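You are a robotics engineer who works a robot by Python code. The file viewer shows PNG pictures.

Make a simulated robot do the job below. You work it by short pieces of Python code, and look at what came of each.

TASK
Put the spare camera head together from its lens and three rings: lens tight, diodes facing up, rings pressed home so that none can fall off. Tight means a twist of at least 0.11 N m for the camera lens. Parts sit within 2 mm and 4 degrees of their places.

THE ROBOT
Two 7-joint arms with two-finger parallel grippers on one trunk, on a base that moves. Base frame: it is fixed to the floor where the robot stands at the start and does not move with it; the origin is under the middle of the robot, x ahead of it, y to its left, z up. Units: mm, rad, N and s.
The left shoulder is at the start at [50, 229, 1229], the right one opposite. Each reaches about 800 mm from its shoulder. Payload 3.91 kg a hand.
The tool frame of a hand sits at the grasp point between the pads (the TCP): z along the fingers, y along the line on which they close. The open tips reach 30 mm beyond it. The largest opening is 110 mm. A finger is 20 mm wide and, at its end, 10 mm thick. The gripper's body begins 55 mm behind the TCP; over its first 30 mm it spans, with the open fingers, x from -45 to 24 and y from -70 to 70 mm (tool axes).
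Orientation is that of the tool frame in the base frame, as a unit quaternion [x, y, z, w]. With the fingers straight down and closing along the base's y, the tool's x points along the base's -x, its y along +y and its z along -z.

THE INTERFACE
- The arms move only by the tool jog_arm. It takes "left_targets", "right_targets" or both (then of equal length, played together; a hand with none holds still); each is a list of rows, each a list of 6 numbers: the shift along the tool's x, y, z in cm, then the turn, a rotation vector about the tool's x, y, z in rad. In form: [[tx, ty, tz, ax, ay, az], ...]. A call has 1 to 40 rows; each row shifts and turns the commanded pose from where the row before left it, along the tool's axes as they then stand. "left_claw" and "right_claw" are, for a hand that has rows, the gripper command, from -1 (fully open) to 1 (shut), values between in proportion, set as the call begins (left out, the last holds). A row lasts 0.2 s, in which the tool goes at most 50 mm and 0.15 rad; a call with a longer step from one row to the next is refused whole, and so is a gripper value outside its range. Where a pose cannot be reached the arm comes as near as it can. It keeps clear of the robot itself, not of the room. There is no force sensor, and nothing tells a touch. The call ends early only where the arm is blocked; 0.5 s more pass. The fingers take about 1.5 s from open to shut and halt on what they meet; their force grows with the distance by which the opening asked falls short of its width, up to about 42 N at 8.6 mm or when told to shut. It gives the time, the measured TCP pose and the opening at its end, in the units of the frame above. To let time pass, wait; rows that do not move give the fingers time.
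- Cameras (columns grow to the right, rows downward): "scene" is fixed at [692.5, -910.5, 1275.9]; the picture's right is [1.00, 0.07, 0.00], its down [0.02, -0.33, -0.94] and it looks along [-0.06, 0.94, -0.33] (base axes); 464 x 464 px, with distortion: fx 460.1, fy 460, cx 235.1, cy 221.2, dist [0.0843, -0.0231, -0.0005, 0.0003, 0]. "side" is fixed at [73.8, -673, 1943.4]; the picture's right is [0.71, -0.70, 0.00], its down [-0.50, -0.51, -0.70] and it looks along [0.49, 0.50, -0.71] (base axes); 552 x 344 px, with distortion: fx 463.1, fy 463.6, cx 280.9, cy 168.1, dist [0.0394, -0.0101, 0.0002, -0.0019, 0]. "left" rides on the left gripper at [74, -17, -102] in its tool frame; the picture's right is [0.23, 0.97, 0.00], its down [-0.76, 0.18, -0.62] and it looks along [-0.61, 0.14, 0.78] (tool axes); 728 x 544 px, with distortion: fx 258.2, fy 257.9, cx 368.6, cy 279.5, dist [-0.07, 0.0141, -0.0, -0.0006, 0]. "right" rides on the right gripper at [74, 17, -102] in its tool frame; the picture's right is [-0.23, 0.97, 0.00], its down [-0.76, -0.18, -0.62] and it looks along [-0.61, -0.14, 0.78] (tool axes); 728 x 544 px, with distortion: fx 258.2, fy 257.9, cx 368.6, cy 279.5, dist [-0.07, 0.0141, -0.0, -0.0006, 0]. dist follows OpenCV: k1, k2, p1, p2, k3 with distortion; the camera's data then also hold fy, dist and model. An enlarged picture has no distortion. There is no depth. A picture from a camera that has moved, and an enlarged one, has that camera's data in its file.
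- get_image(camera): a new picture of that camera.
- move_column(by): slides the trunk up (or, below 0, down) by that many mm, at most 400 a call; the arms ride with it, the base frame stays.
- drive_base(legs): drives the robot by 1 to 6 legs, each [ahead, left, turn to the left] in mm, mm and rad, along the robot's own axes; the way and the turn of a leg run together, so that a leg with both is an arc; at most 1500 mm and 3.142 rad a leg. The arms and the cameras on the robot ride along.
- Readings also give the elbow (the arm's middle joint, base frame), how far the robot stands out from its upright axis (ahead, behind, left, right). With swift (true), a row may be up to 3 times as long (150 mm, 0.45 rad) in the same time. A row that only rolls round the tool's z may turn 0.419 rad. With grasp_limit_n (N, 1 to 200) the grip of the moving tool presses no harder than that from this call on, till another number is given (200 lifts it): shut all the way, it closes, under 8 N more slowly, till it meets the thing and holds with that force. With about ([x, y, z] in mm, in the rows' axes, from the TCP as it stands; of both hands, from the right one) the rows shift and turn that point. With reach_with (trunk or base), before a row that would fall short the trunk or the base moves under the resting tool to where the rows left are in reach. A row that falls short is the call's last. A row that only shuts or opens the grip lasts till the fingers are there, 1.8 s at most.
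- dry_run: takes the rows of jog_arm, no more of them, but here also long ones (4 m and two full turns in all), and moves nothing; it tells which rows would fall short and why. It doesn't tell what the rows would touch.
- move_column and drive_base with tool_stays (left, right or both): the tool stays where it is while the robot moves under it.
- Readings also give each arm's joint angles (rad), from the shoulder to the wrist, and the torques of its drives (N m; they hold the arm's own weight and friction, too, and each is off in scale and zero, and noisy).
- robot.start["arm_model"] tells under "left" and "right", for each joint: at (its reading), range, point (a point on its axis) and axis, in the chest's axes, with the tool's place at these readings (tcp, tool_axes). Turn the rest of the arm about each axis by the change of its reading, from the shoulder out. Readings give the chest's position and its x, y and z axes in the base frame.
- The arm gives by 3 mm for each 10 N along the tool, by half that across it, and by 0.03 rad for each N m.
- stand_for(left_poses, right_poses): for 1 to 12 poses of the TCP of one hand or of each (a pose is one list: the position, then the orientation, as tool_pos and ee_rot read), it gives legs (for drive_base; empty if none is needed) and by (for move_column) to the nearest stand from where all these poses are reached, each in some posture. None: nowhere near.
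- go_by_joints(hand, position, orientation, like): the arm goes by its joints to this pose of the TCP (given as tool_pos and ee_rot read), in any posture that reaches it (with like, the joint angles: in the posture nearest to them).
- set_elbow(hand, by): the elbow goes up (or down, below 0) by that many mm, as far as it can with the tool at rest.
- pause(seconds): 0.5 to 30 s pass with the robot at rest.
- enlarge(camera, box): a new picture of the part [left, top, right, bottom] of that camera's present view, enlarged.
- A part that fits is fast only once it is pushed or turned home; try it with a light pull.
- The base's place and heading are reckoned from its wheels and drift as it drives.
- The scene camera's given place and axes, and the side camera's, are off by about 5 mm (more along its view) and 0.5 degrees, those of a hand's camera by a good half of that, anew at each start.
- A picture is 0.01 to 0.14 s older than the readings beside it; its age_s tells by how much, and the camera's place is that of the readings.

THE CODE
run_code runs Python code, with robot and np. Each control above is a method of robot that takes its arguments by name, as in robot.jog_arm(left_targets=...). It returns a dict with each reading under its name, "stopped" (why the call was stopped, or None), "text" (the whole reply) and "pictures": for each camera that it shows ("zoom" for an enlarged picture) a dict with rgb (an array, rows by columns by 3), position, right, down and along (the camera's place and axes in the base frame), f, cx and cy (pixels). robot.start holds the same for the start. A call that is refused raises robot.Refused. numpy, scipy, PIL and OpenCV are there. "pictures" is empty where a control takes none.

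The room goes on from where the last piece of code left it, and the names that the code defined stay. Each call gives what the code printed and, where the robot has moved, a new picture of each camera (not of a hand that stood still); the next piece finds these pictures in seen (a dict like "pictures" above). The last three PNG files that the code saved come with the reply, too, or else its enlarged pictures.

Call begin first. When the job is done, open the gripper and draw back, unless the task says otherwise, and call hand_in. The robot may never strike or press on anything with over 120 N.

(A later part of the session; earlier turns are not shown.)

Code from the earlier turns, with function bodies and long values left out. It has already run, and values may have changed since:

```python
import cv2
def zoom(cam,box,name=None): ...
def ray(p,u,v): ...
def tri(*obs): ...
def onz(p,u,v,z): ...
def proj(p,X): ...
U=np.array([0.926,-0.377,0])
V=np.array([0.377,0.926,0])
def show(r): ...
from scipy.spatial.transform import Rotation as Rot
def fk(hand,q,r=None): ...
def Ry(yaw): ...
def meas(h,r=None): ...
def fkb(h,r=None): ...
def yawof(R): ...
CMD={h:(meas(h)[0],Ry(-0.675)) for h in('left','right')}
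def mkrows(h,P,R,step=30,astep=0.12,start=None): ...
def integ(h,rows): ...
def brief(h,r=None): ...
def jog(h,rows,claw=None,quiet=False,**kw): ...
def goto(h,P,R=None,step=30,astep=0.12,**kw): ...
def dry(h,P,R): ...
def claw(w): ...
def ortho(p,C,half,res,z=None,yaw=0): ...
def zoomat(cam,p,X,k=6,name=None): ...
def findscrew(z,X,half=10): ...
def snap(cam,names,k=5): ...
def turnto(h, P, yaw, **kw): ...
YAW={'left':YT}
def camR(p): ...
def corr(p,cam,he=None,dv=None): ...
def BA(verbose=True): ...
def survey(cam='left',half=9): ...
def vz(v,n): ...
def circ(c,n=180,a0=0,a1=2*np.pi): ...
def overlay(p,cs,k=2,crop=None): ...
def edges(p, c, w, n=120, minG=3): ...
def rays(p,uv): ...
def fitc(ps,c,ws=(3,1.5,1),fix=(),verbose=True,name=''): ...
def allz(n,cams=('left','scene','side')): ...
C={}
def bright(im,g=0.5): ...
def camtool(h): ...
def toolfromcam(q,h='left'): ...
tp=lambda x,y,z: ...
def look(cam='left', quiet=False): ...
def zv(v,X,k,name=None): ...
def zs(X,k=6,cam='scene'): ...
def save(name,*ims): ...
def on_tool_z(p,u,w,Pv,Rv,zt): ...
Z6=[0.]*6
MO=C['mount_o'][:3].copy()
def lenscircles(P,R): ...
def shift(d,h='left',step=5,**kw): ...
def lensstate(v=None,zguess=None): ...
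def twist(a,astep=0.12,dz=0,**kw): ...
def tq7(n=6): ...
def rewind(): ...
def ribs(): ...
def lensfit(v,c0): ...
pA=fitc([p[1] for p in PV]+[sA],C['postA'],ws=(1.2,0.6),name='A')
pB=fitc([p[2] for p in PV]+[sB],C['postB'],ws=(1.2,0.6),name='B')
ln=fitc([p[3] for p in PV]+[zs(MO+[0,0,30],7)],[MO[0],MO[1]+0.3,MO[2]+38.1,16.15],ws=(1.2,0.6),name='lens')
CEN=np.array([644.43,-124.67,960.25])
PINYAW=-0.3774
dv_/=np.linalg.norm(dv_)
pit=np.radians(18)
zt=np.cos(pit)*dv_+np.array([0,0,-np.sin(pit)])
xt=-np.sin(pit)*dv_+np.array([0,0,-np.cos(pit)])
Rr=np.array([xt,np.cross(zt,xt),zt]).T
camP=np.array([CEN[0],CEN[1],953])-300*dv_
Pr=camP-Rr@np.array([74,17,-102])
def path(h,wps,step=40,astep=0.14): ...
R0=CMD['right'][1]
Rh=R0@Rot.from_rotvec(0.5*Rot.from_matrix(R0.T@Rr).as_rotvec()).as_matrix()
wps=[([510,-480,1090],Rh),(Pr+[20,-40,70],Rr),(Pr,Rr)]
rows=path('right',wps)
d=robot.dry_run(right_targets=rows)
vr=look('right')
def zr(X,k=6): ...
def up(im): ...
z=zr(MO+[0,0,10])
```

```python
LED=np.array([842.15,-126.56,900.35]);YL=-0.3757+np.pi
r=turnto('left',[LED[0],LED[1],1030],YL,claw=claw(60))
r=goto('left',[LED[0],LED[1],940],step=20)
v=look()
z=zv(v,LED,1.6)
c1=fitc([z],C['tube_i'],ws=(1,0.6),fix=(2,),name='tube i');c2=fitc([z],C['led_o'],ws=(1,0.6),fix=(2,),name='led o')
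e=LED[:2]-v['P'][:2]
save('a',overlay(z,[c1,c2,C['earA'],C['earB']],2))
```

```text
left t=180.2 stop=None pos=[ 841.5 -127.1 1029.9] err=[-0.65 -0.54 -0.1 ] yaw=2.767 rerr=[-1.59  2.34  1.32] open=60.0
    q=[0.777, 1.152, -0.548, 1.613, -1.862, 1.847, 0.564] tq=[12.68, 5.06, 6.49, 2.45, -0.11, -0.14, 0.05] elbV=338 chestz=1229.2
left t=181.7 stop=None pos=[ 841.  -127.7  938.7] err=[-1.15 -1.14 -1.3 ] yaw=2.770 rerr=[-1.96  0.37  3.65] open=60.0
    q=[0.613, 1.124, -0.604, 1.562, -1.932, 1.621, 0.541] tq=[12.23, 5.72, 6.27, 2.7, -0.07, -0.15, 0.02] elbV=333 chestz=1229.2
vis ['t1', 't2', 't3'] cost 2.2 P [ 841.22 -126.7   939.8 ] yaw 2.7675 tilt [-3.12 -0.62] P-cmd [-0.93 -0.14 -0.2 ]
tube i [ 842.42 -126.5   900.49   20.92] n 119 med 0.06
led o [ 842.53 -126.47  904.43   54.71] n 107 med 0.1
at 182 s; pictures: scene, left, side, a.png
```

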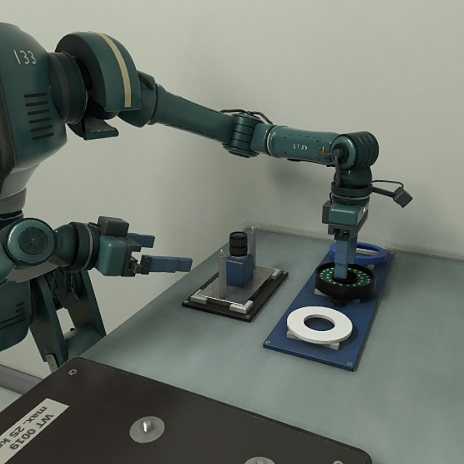

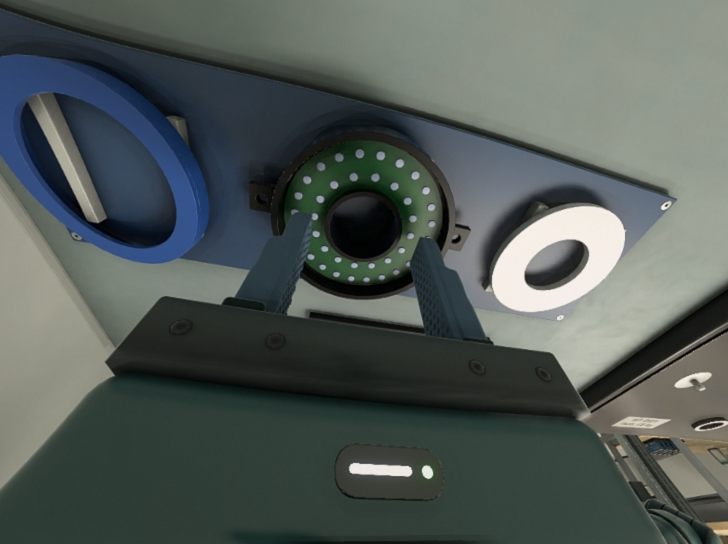

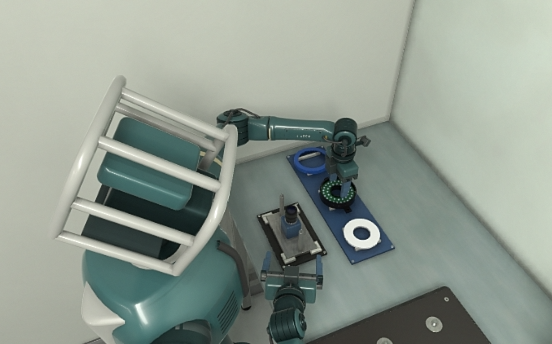

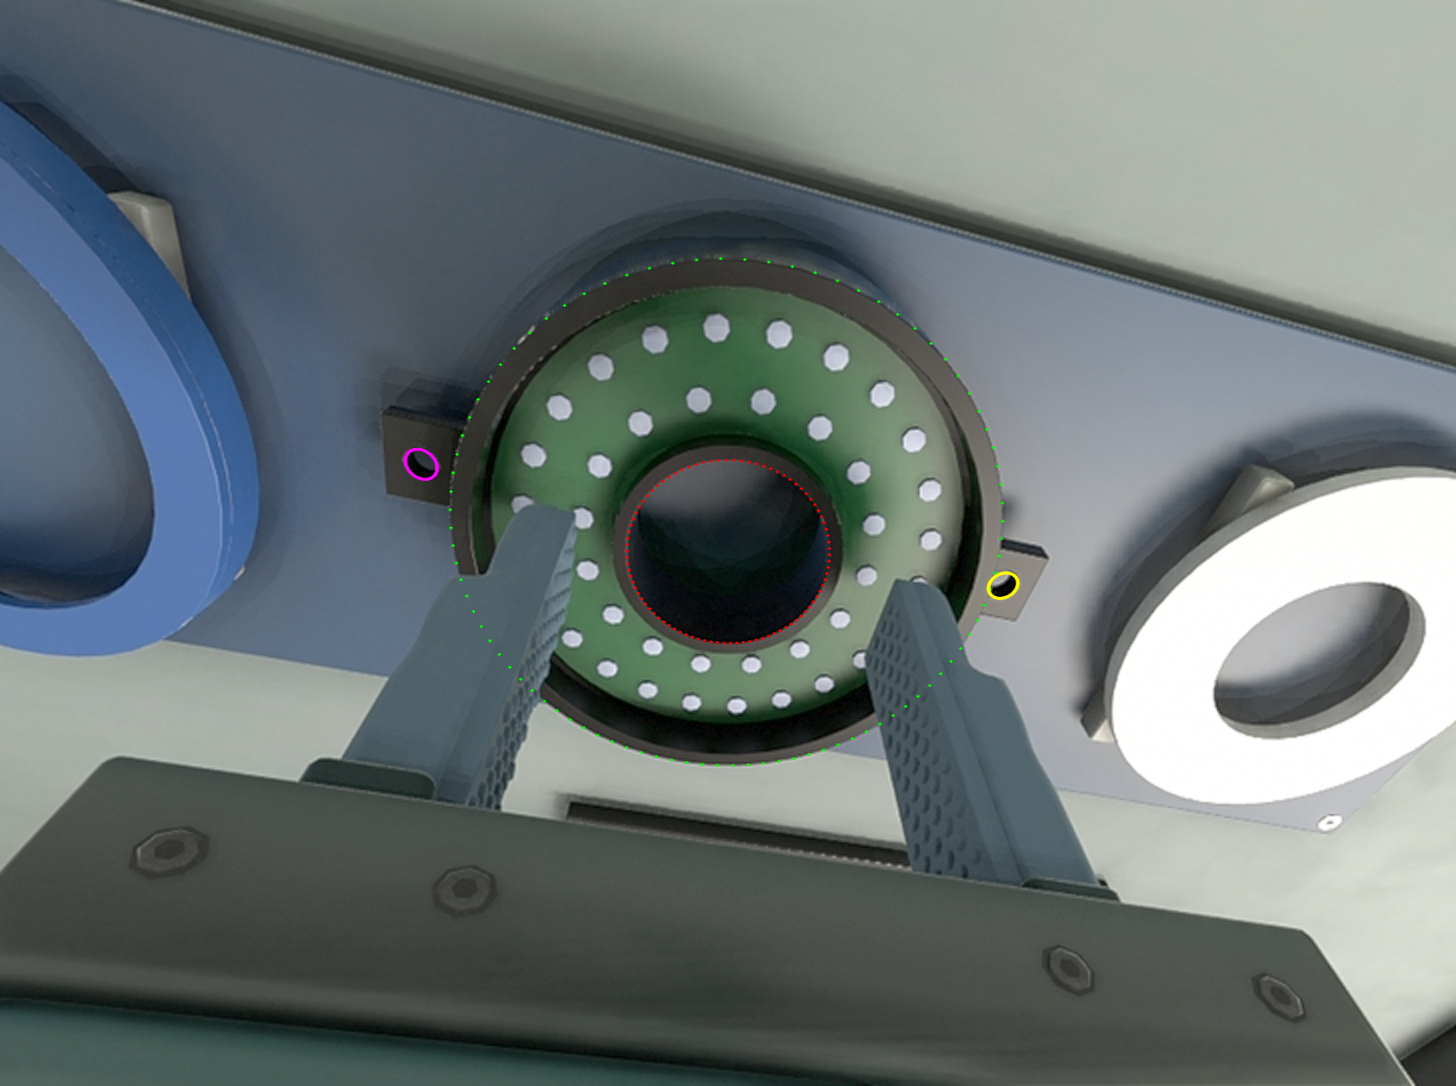

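```python
r=shift([1.0,0.15,924.5-v['P'][2]],step=5)
v=look()
def tipspts(v,w):
    return np.array([v['P']+v['R']@np.array([x,sy*(w/2+0.8),27.5]) for x in(-9,10) for sy in(-1,1)])
z=zv(v,LED,2.5)
save('a',overlay(z,[C['tube_o'],tipspts(v,60)],1),overlay(zs(LED,6),[C['tube_o'],tipspts(v,60)],2))
```

```text
left t=182.8 stop=None pos=[ 843.1 -126.1  923.1] err=[-0.05  0.31 -1.6 ] yaw=2.770 rerr=[-1.96  0.37  3.65] open=60.0
    q=[0.593, 1.114, -0.614, 1.541, -1.946, 1.588, 0.531] tq=[12.64, 5.58, 6.02, 2.62, -0.01, -0.13, 0.08] elbV=333 chestz=1229.2
vis ['t1', 't3'] cost 2.4 P [ 842.35 -125.32  925.58] yaw 2.7683 tilt [ 0.71 -0.91] P-cmd [-0.8   1.09  0.88]
at 183 s; pictures: scene, left, side, a.png
```

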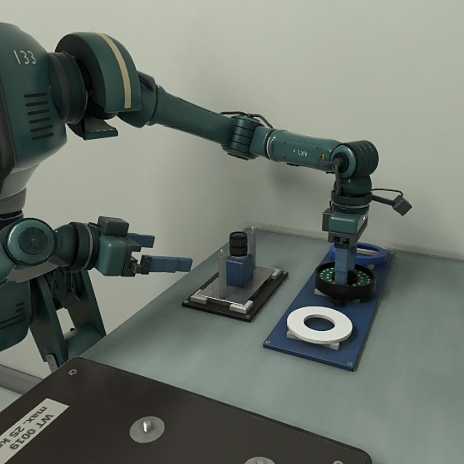

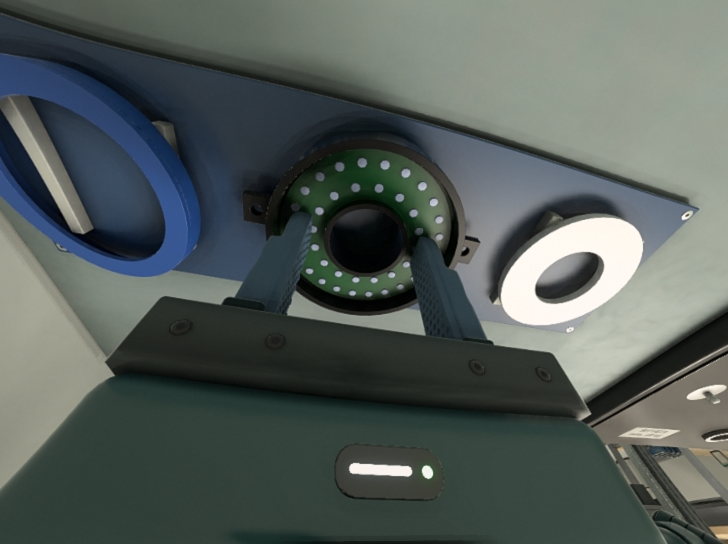

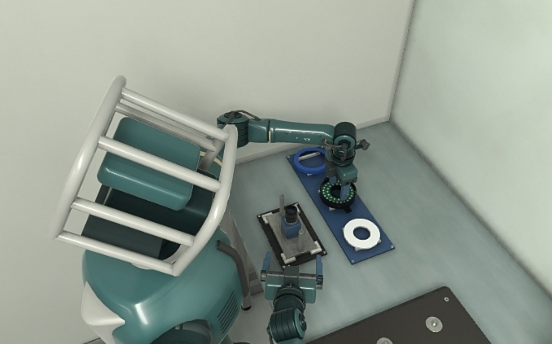

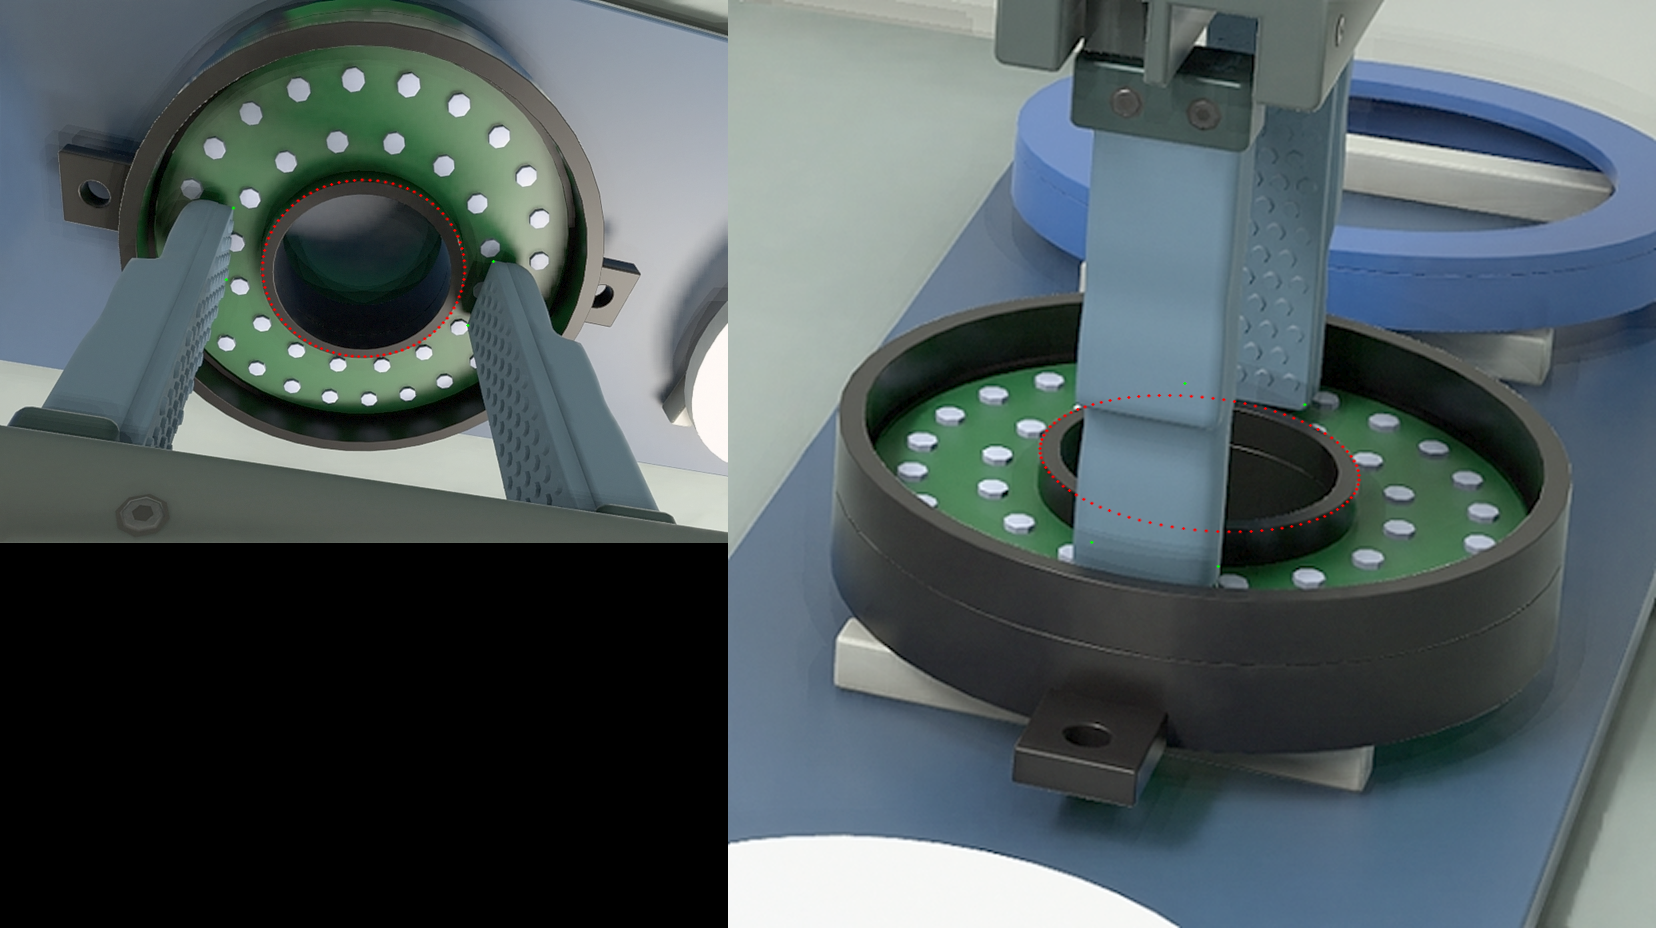

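```python
r=shift([-0.1,-1.1,-1.4])
v=look()
r=jog('left',[Z6],claw=1,grasp_limit_n=30)
r=shift([0,0,25],step=5)
v=look()
def tcirc(v,c,n=90,a0=0,a1=2*np.pi):
    # circle given in the tool frame -> world points
    return circ(c,n,a0,a1)@v['R'].T+v['P']
def intool(p,v):
    q=dict(p);R=v['R'];q.update(position=R.T@(p['position']-v['P']),right=R.T@p['right'],down=R.T@p['down'],along=R.T@p['along']);return q
z=zv(v,v['P']+[0,0,-25],2.2);s_=zs(v['P']+[0,0,-30],5.5)
zt_=[intool(z,v),intool(s_,v)]
c1=fitc(zt_,[0,0,20,54.8],ws=(1.5,0.7),fix=(3,),name='wall');c2=fitc(zt_,[0,0,24,21],ws=(1.5,0.7),fix=(3,),name='tube')
save('a',overlay(zt_[0],[c1,c2],1),overlay(zt_[1],[c1,c2],2))
```

```text
left t=183.4 stop=None pos=[ 843.5 -127.3  922.8] err=[ 0.45  0.21 -0.5 ] yaw=2.768 rerr=[0.   0.   1.69] open=60.1
    q=[0.597, 1.108, -0.616, 1.536, -1.95, 1.587, 0.529] tq=[12.13, 5.25, 5.64, 3.01, 0.01, -0.09, 0.1] elbV=335 chestz=1229.2
vis ['t3'] cost 2.4 P [ 843.24 -126.03  924.6 ] yaw 2.7691 tilt [-1.2  -1.65] P-cmd [0.19 1.48 1.3 ]
left t=184.4 stop=None pos=[ 843.4 -127.4  922.8] err=[ 0.35  0.11 -0.5 ] yaw=2.768 rerr=[0.   0.   1.69] open=47.7
    q=[0.597, 1.108, -0.616, 1.536, -1.95, 1.587, 0.529] tq=[12.53, 5.77, 6.07, 3.02, 0.17, -0.1, -0.03] elbV=335 chestz=1229.2
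left t=185.8 stop=None pos=[ 843.4 -127.2  947.6] err=[ 0.35  0.31 -0.7 ] yaw=2.768 rerr=[0.   0.   1.69] open=47.4
    q=[0.632, 1.127, -0.602, 1.566, -1.925, 1.641, 0.541] tq=[14.52, 6.02, 6.74, 2.7, -0.05, 0.04, 0.02] elbV=335 chestz=1229.2
vis ['n2', 't1', 't2', 't3'] cost 2.0 P [ 842.95 -126.89  948.7 ] yaw 2.7680 tilt [-2.57 -1.78] P-cmd [-0.1   0.62  0.4 ]
wall [-0.93 -0.08 19.32 54.8 ] n 212 med 0.12
tube [-0.96 -0.07 23.38 21.  ] n 211 med 0.1
at 186 s; pictures: scene, left, side, a.png
```

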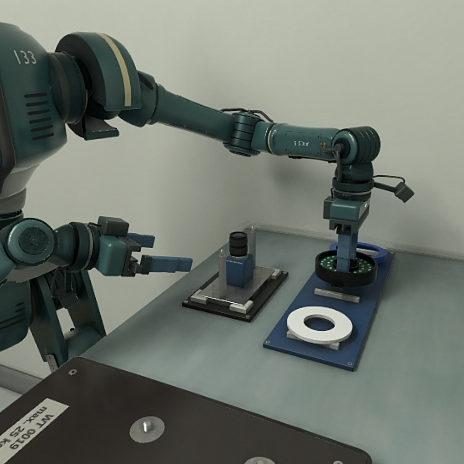

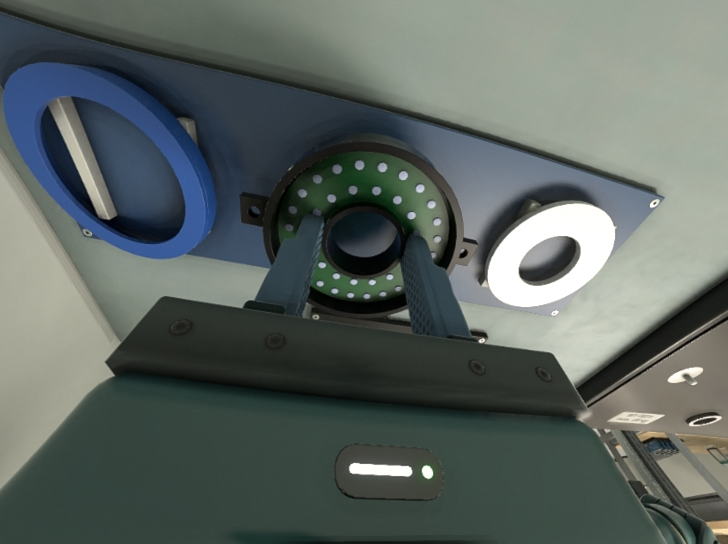

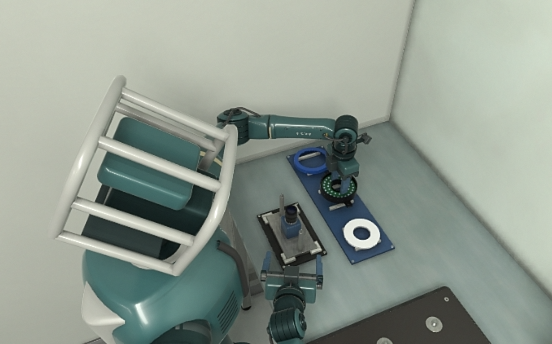

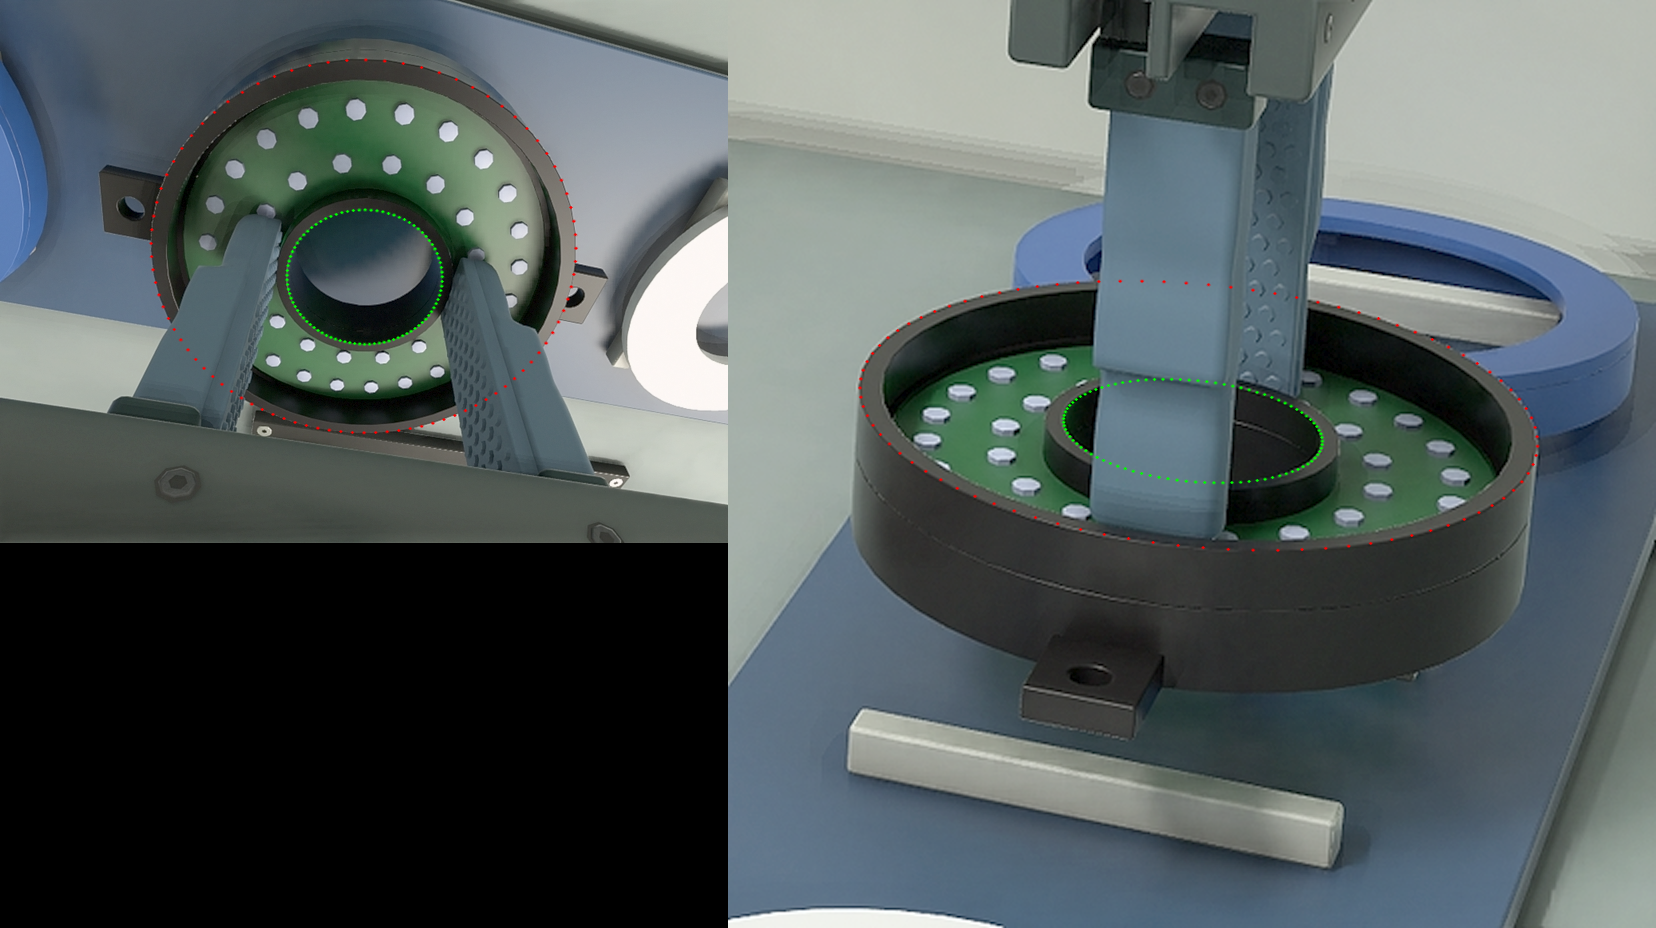

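```python
r=goto('left',[LED[0],LED[1],1045],step=12,quiet=True)
r=goto('left',[CEN[0],CEN[1],1045],step=12,quiet=True)
r=goto('left',[CEN[0],CEN[1],1027],step=6)
v=look()
def ears(v,g=None):
    zA=intool(zv(v,v['P']+v['R']@np.array([0,66,38]),6),v);zB=intool(zv(v,v['P']+v['R']@np.array([0,-66,38]),6),v)
    s_=intool(zs(v['P']+v['R']@np.array([0,40,38]),7),v)
    return zA,zB,s_
zA,zB,s_=ears(v)
z=intool(zv(v,v['P']+[0,0,-25],2.2),v);s2=intool(zs(v['P']+[0,0,-30],5.5),v)
c1=fitc([z,s2],c1,ws=(1.5,0.7),fix=(3,),name='wall');c2=fitc([z,s2],c2,ws=(1.5,0.7),fix=(3,),name='tube')
ze=c1[2]+18.9
eB=fitc([zB],[c1[0],-66,ze,3.3],ws=(2.5,1.5,0.7),fix=(2,3),name='earB')
eA=fitc([zA,s_],[2*c1[0]-eB[0],66,ze,3.3],ws=(1.5,0.7),fix=(2,3),name='earA')
save('a',overlay(zB,[eB],1),overlay(zA,[eA],1))
save('b',overlay(s_,[eA],2))
```

```text
left t=192.8 stop=None pos=[ 644.  -124.2 1026.1] err=[-0.43  0.47 -0.9 ] yaw=2.768 rerr=[0.37 1.96 1.69] open=47.4
    q=[0.527, 1.559, -0.571, 2.405, -1.611, 1.55, 1.143] tq=[7.22, 5.22, 5.51, 0.29, -0.12, -0.09, -0.03] elbV=390 chestz=1228.1
vis ['n1', 'n2', 't1'] cost 2.6 P [ 643.37 -124.41 1026.68] yaw 2.7682 tilt [-1.44 -1.96] P-cmd [-1.06  0.26 -0.32]
wall [-0.83 -0.07 19.35 54.8 ] n 204 med 0.11
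tube [-0.86 -0.11 23.33 21.  ] n 181 med 0.08
earB [ -0.73 -65.85  38.25   3.3 ] n 120 med 0.12
earA [-0.37 66.64 38.25  3.3 ] n 236 med 0.23
at 193 s; pictures: scene, left, side, a.png, b.png
```

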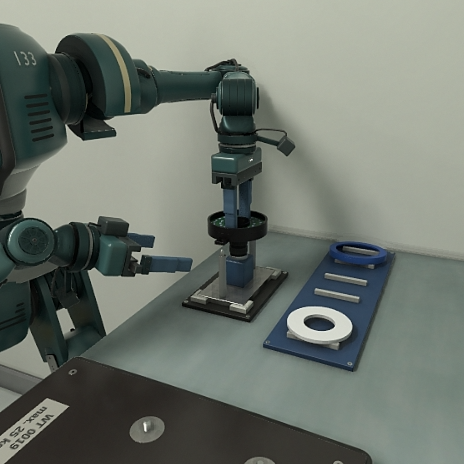

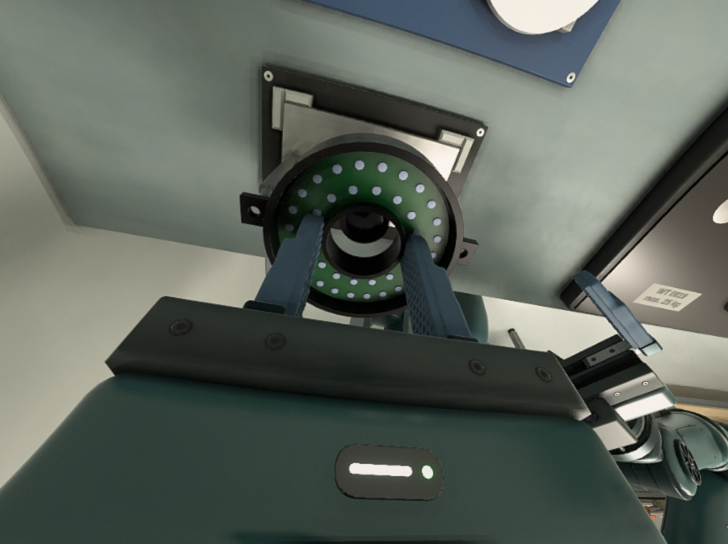

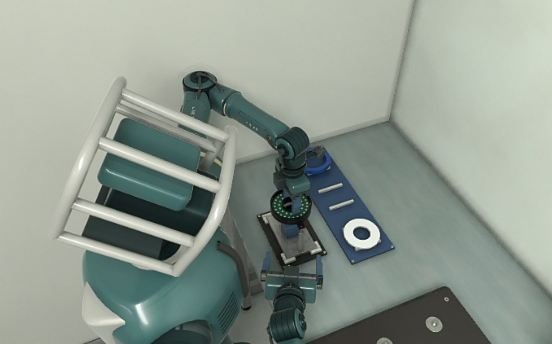

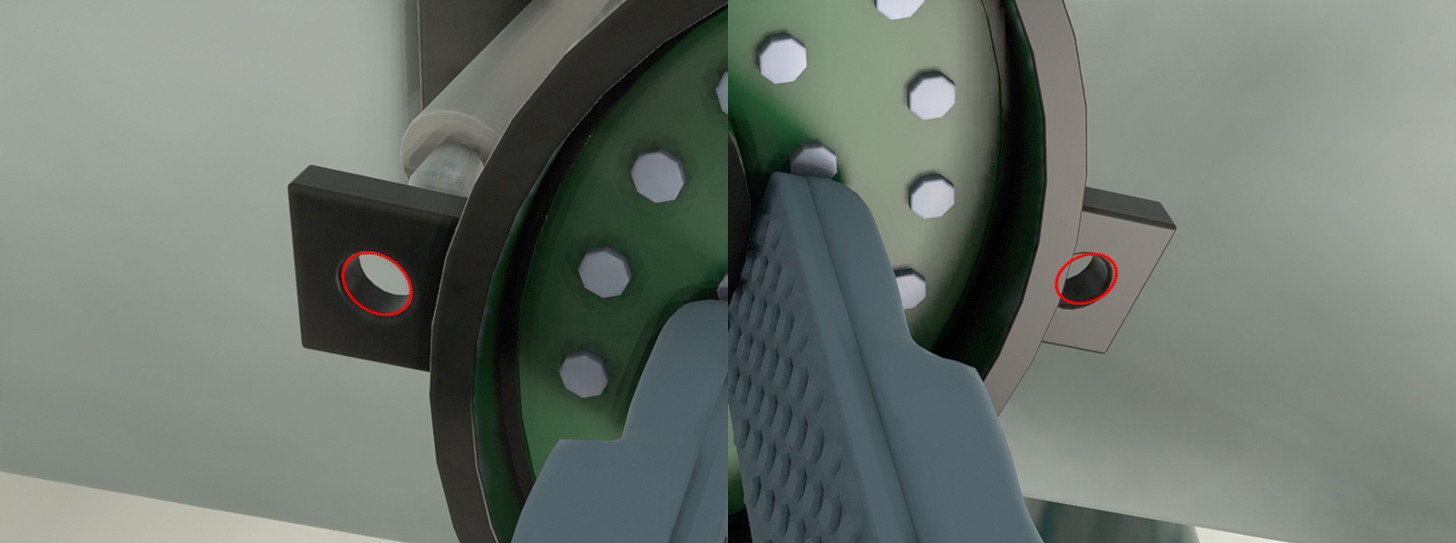

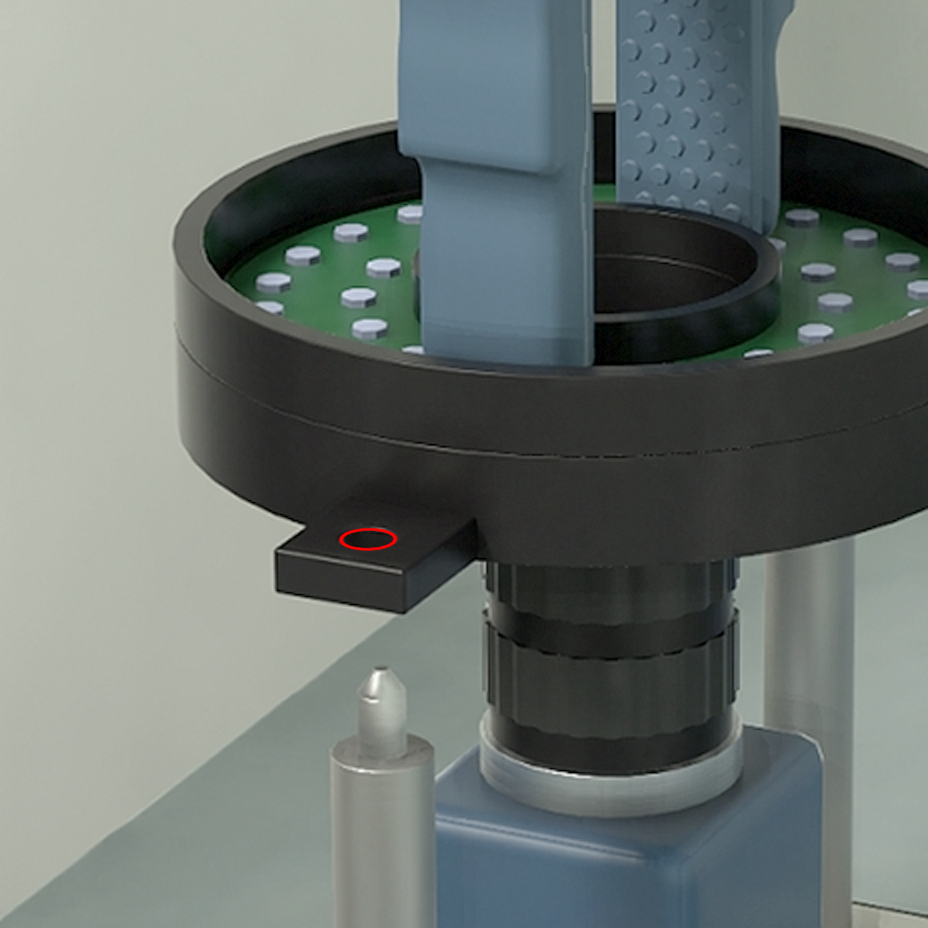

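```python
RC=np.array([-0.85,-0.08,43.4]);ED=np.array([0.0027,1,0])
def ringerr(v):
    c=v['P']+v['R']@RC; d=v['R']@ED; d=-d
    yaw=np.arctan2(d[1],d[0])-np.pi/2
    print('ring centre-CEN',c-CEN,'yaw err %.4f'%(yaw-PINYAW));return c-CEN,yaw-PINYAW
def adjust(d,dyaw=0,step=4,**kw):
    P,R=CMD['left'];YAW['left']+=dyaw
    return goto('left',P+np.array(d,float),Rot.from_rotvec([0,0,dyaw]).as_matrix()@R,step=step,**kw)
e,ey=ringerr(v)
adjust([-e[0],-e[1],13.3-e[2]],-ey)
v=look();e,ey=ringerr(v)
def sideviews(zc=10,k=4.5):
    s_=zs(CEN+[0,-15,zc],6);z=zr(CEN+[0,0,zc],k);return s_,z
s_,z=sideviews()
hA=[*(v['P']+v['R']@(RC+66*ED+[0,0,-5.1])),3.3]
save('a',overlay(s_,[hA],2));save('b',up(bright(cv2.resize(z['rgb'],None,fx=2,fy=2,interpolation=cv2.INTER_CUBIC),0.7)))
```

```text
ring centre-CEN [-1.73  0.58 23.02] yaw err 0.0067
left t=193.9 stop=None pos=[ 645.8 -126.9 1017.9] err=[-0.36 -1.65  0.62] yaw=2.759 rerr=[ 1.96 -0.38  0.14] open=47.4
    q=[0.508, 1.548, -0.588, 2.398, -1.644, 1.531, 1.133] tq=[7.11, 5.6, 5.4, 0.78, -0.15, -0.07, 0.07] elbV=390 chestz=1228.1
vis ['n1', 'n2', 't1'] cost 5.3 P [ 644.96 -125.62 1017.26] yaw 2.7597 tilt [-1.78 -3.1 ] P-cmd [-1.2  -0.37 -0.02]
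ring centre-CEN [-0.09 -0.64 13.61] yaw err -0.0018
at 194 s; pictures: scene, left, side, a.png, b.png
```

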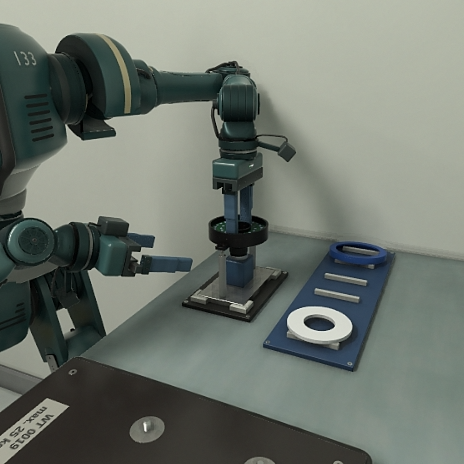

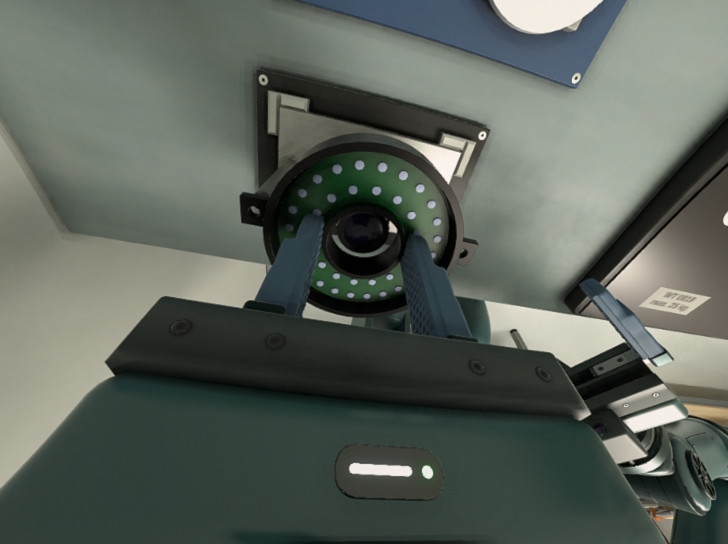

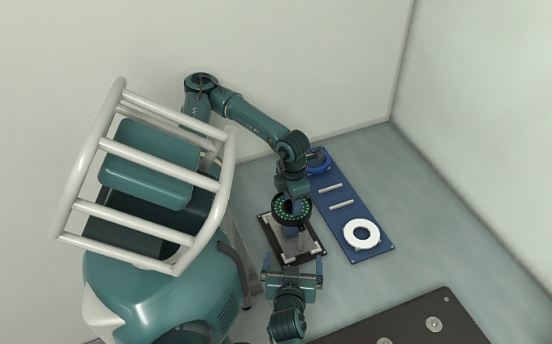

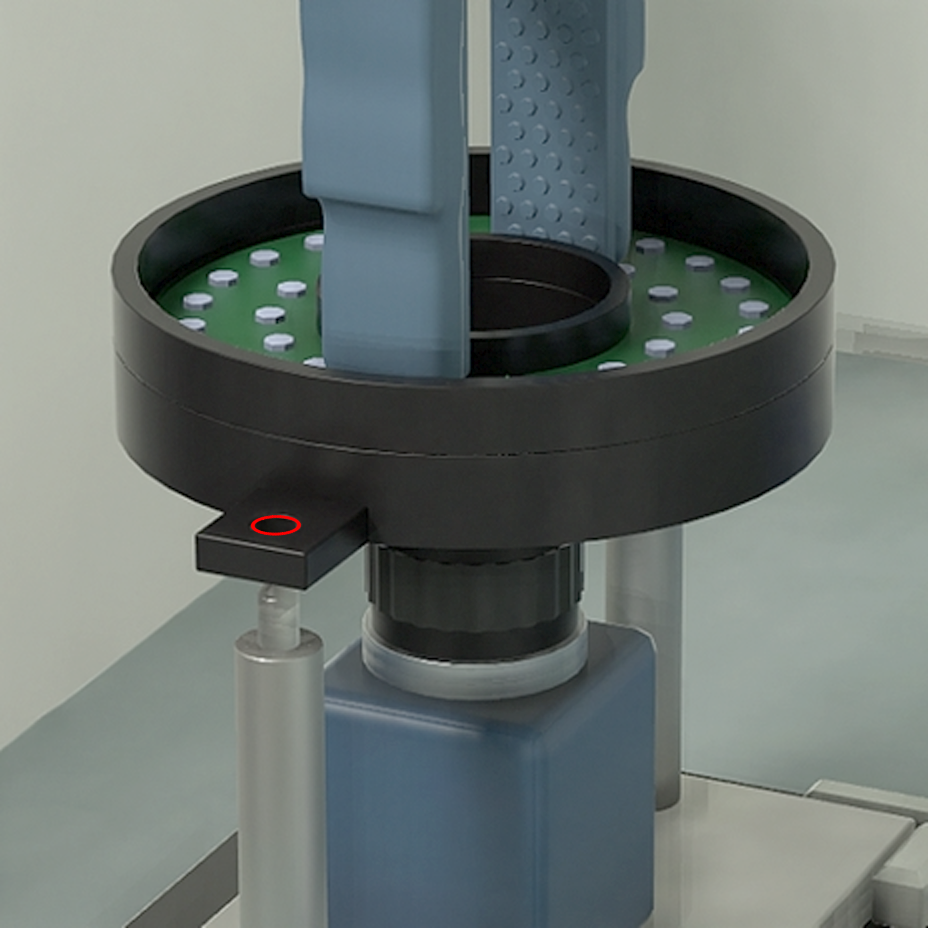

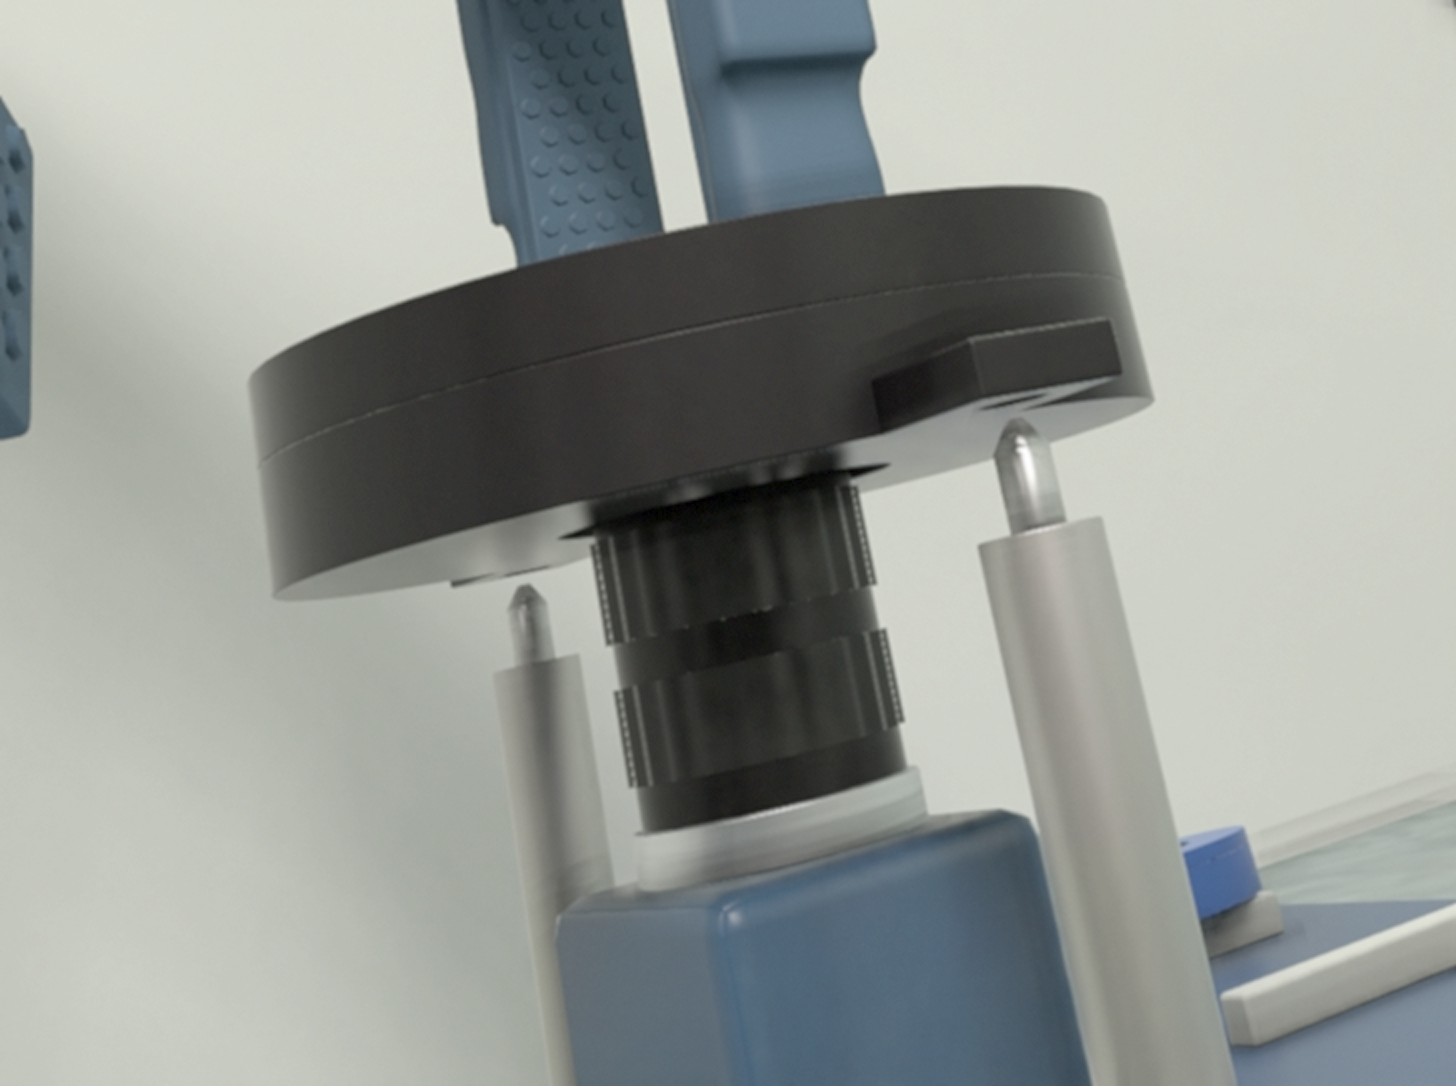

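```python
adjust([0.1,0.5,-4.5],0.001,step=1.5)
v=look();e,ey=ringerr(v)
for i in range(3):
    z0=v['P'][2]
    adjust([0,0,-3],step=1)
    v=look();e,ey=ringerr(v)
    if z0-v['P'][2]<1.8: break
s_,z=sideviews()
save('a',overlay(s_,[],2));save('b',up(bright(cv2.resize(z['rgb'],None,fx=2,fy=2,interpolation=cv2.INTER_CUBIC),0.7)))
```

```text
left t=194.9 stop=None pos=[ 646.3 -125.  1011.3] err=[ 0.04 -0.25 -1.48] yaw=2.759 rerr=[ 1.96 -0.38 -0.86] open=47.4
    q=[0.499, 1.546, -0.597, 2.395, -1.658, 1.52, 1.133] tq=[6.96, 4.68, 5.14, 0.02, -0.23, 0.01, 0.05] elbV=390 chestz=1228.1
vis ['n1', 'n2', 't1'] cost 1.0 P [ 645.37 -125.49 1012.99] yaw 2.7597 tilt [-1.2 -2.6] P-cmd [-0.9  -0.73  0.21]
ring centre-CEN [ 0.29 -0.48  9.34] yaw err -0.0017
left t=195.8 stop=None pos=[ 646.5 -126.1 1009.2] err=[ 0.24 -1.35 -0.58] yaw=2.759 rerr=[ 1.96 -0.38 -0.86] open=47.4
    q=[0.492, 1.548, -0.602, 2.395, -1.667, 1.511, 1.133] tq=[7.36, 5.04, 5.41, 0.79, -0.17, 0.02, 0.02] elbV=390 chestz=1228.1
vis ['n1', 'n2', 't1'] cost 0.4 P [ 645.34 -125.06 1010.13] yaw 2.7605 tilt [-1.6  -2.39] P-cmd [-0.92 -0.31  0.35]
ring centre-CEN [ 0.26 -0.07  6.48] yaw err -0.0010
left t=196.6 stop=None pos=[ 647.1 -126.5 1005.9] err=[ 0.84 -1.75 -0.88] yaw=2.759 rerr=[ 1.96 -0.38 -0.86] open=47.4
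    q=[0.487, 1.546, -0.607, 2.393, -1.676, 1.504, 1.133] tq=[6.92, 5.36, 5.65, 0.17, -0.15, -0.14, -0.02] elbV=388 chestz=1228.1
vis ['n1', 'n2', 't1'] cost 3.1 P [ 645.24 -125.03 1007.11] yaw 2.7602 tilt [-1.69 -2.76] P-cmd [-1.03 -0.27  0.34]
ring centre-CEN [ 0.17 -0.04  3.46] yaw err -0.0013
left t=197.5 stop=None pos=[ 645.7 -125.1 1003.8] err=[-0.56 -0.35  0.02] yaw=2.759 rerr=[ 1.96 -0.38 -0.86] open=47.4
    q=[0.482, 1.545, -0.613, 2.391, -1.684, 1.497, 1.131] tq=[6.61, 5.06, 4.85, 0.09, 0.05, -0.36, -0.04] elbV=388 chestz=1228.2
vis ['n1', 'n2', 't1'] cost 1.4 P [ 645.2  -125.18 1004.81] yaw 2.7601 tilt [-1.14 -2.21] P-cmd [-1.07 -0.43  1.04]
ring centre-CEN [ 0.1  -0.17  1.16] yaw err -0.0014
at 197 s; pictures: scene, left, side, a.png, b.png
```

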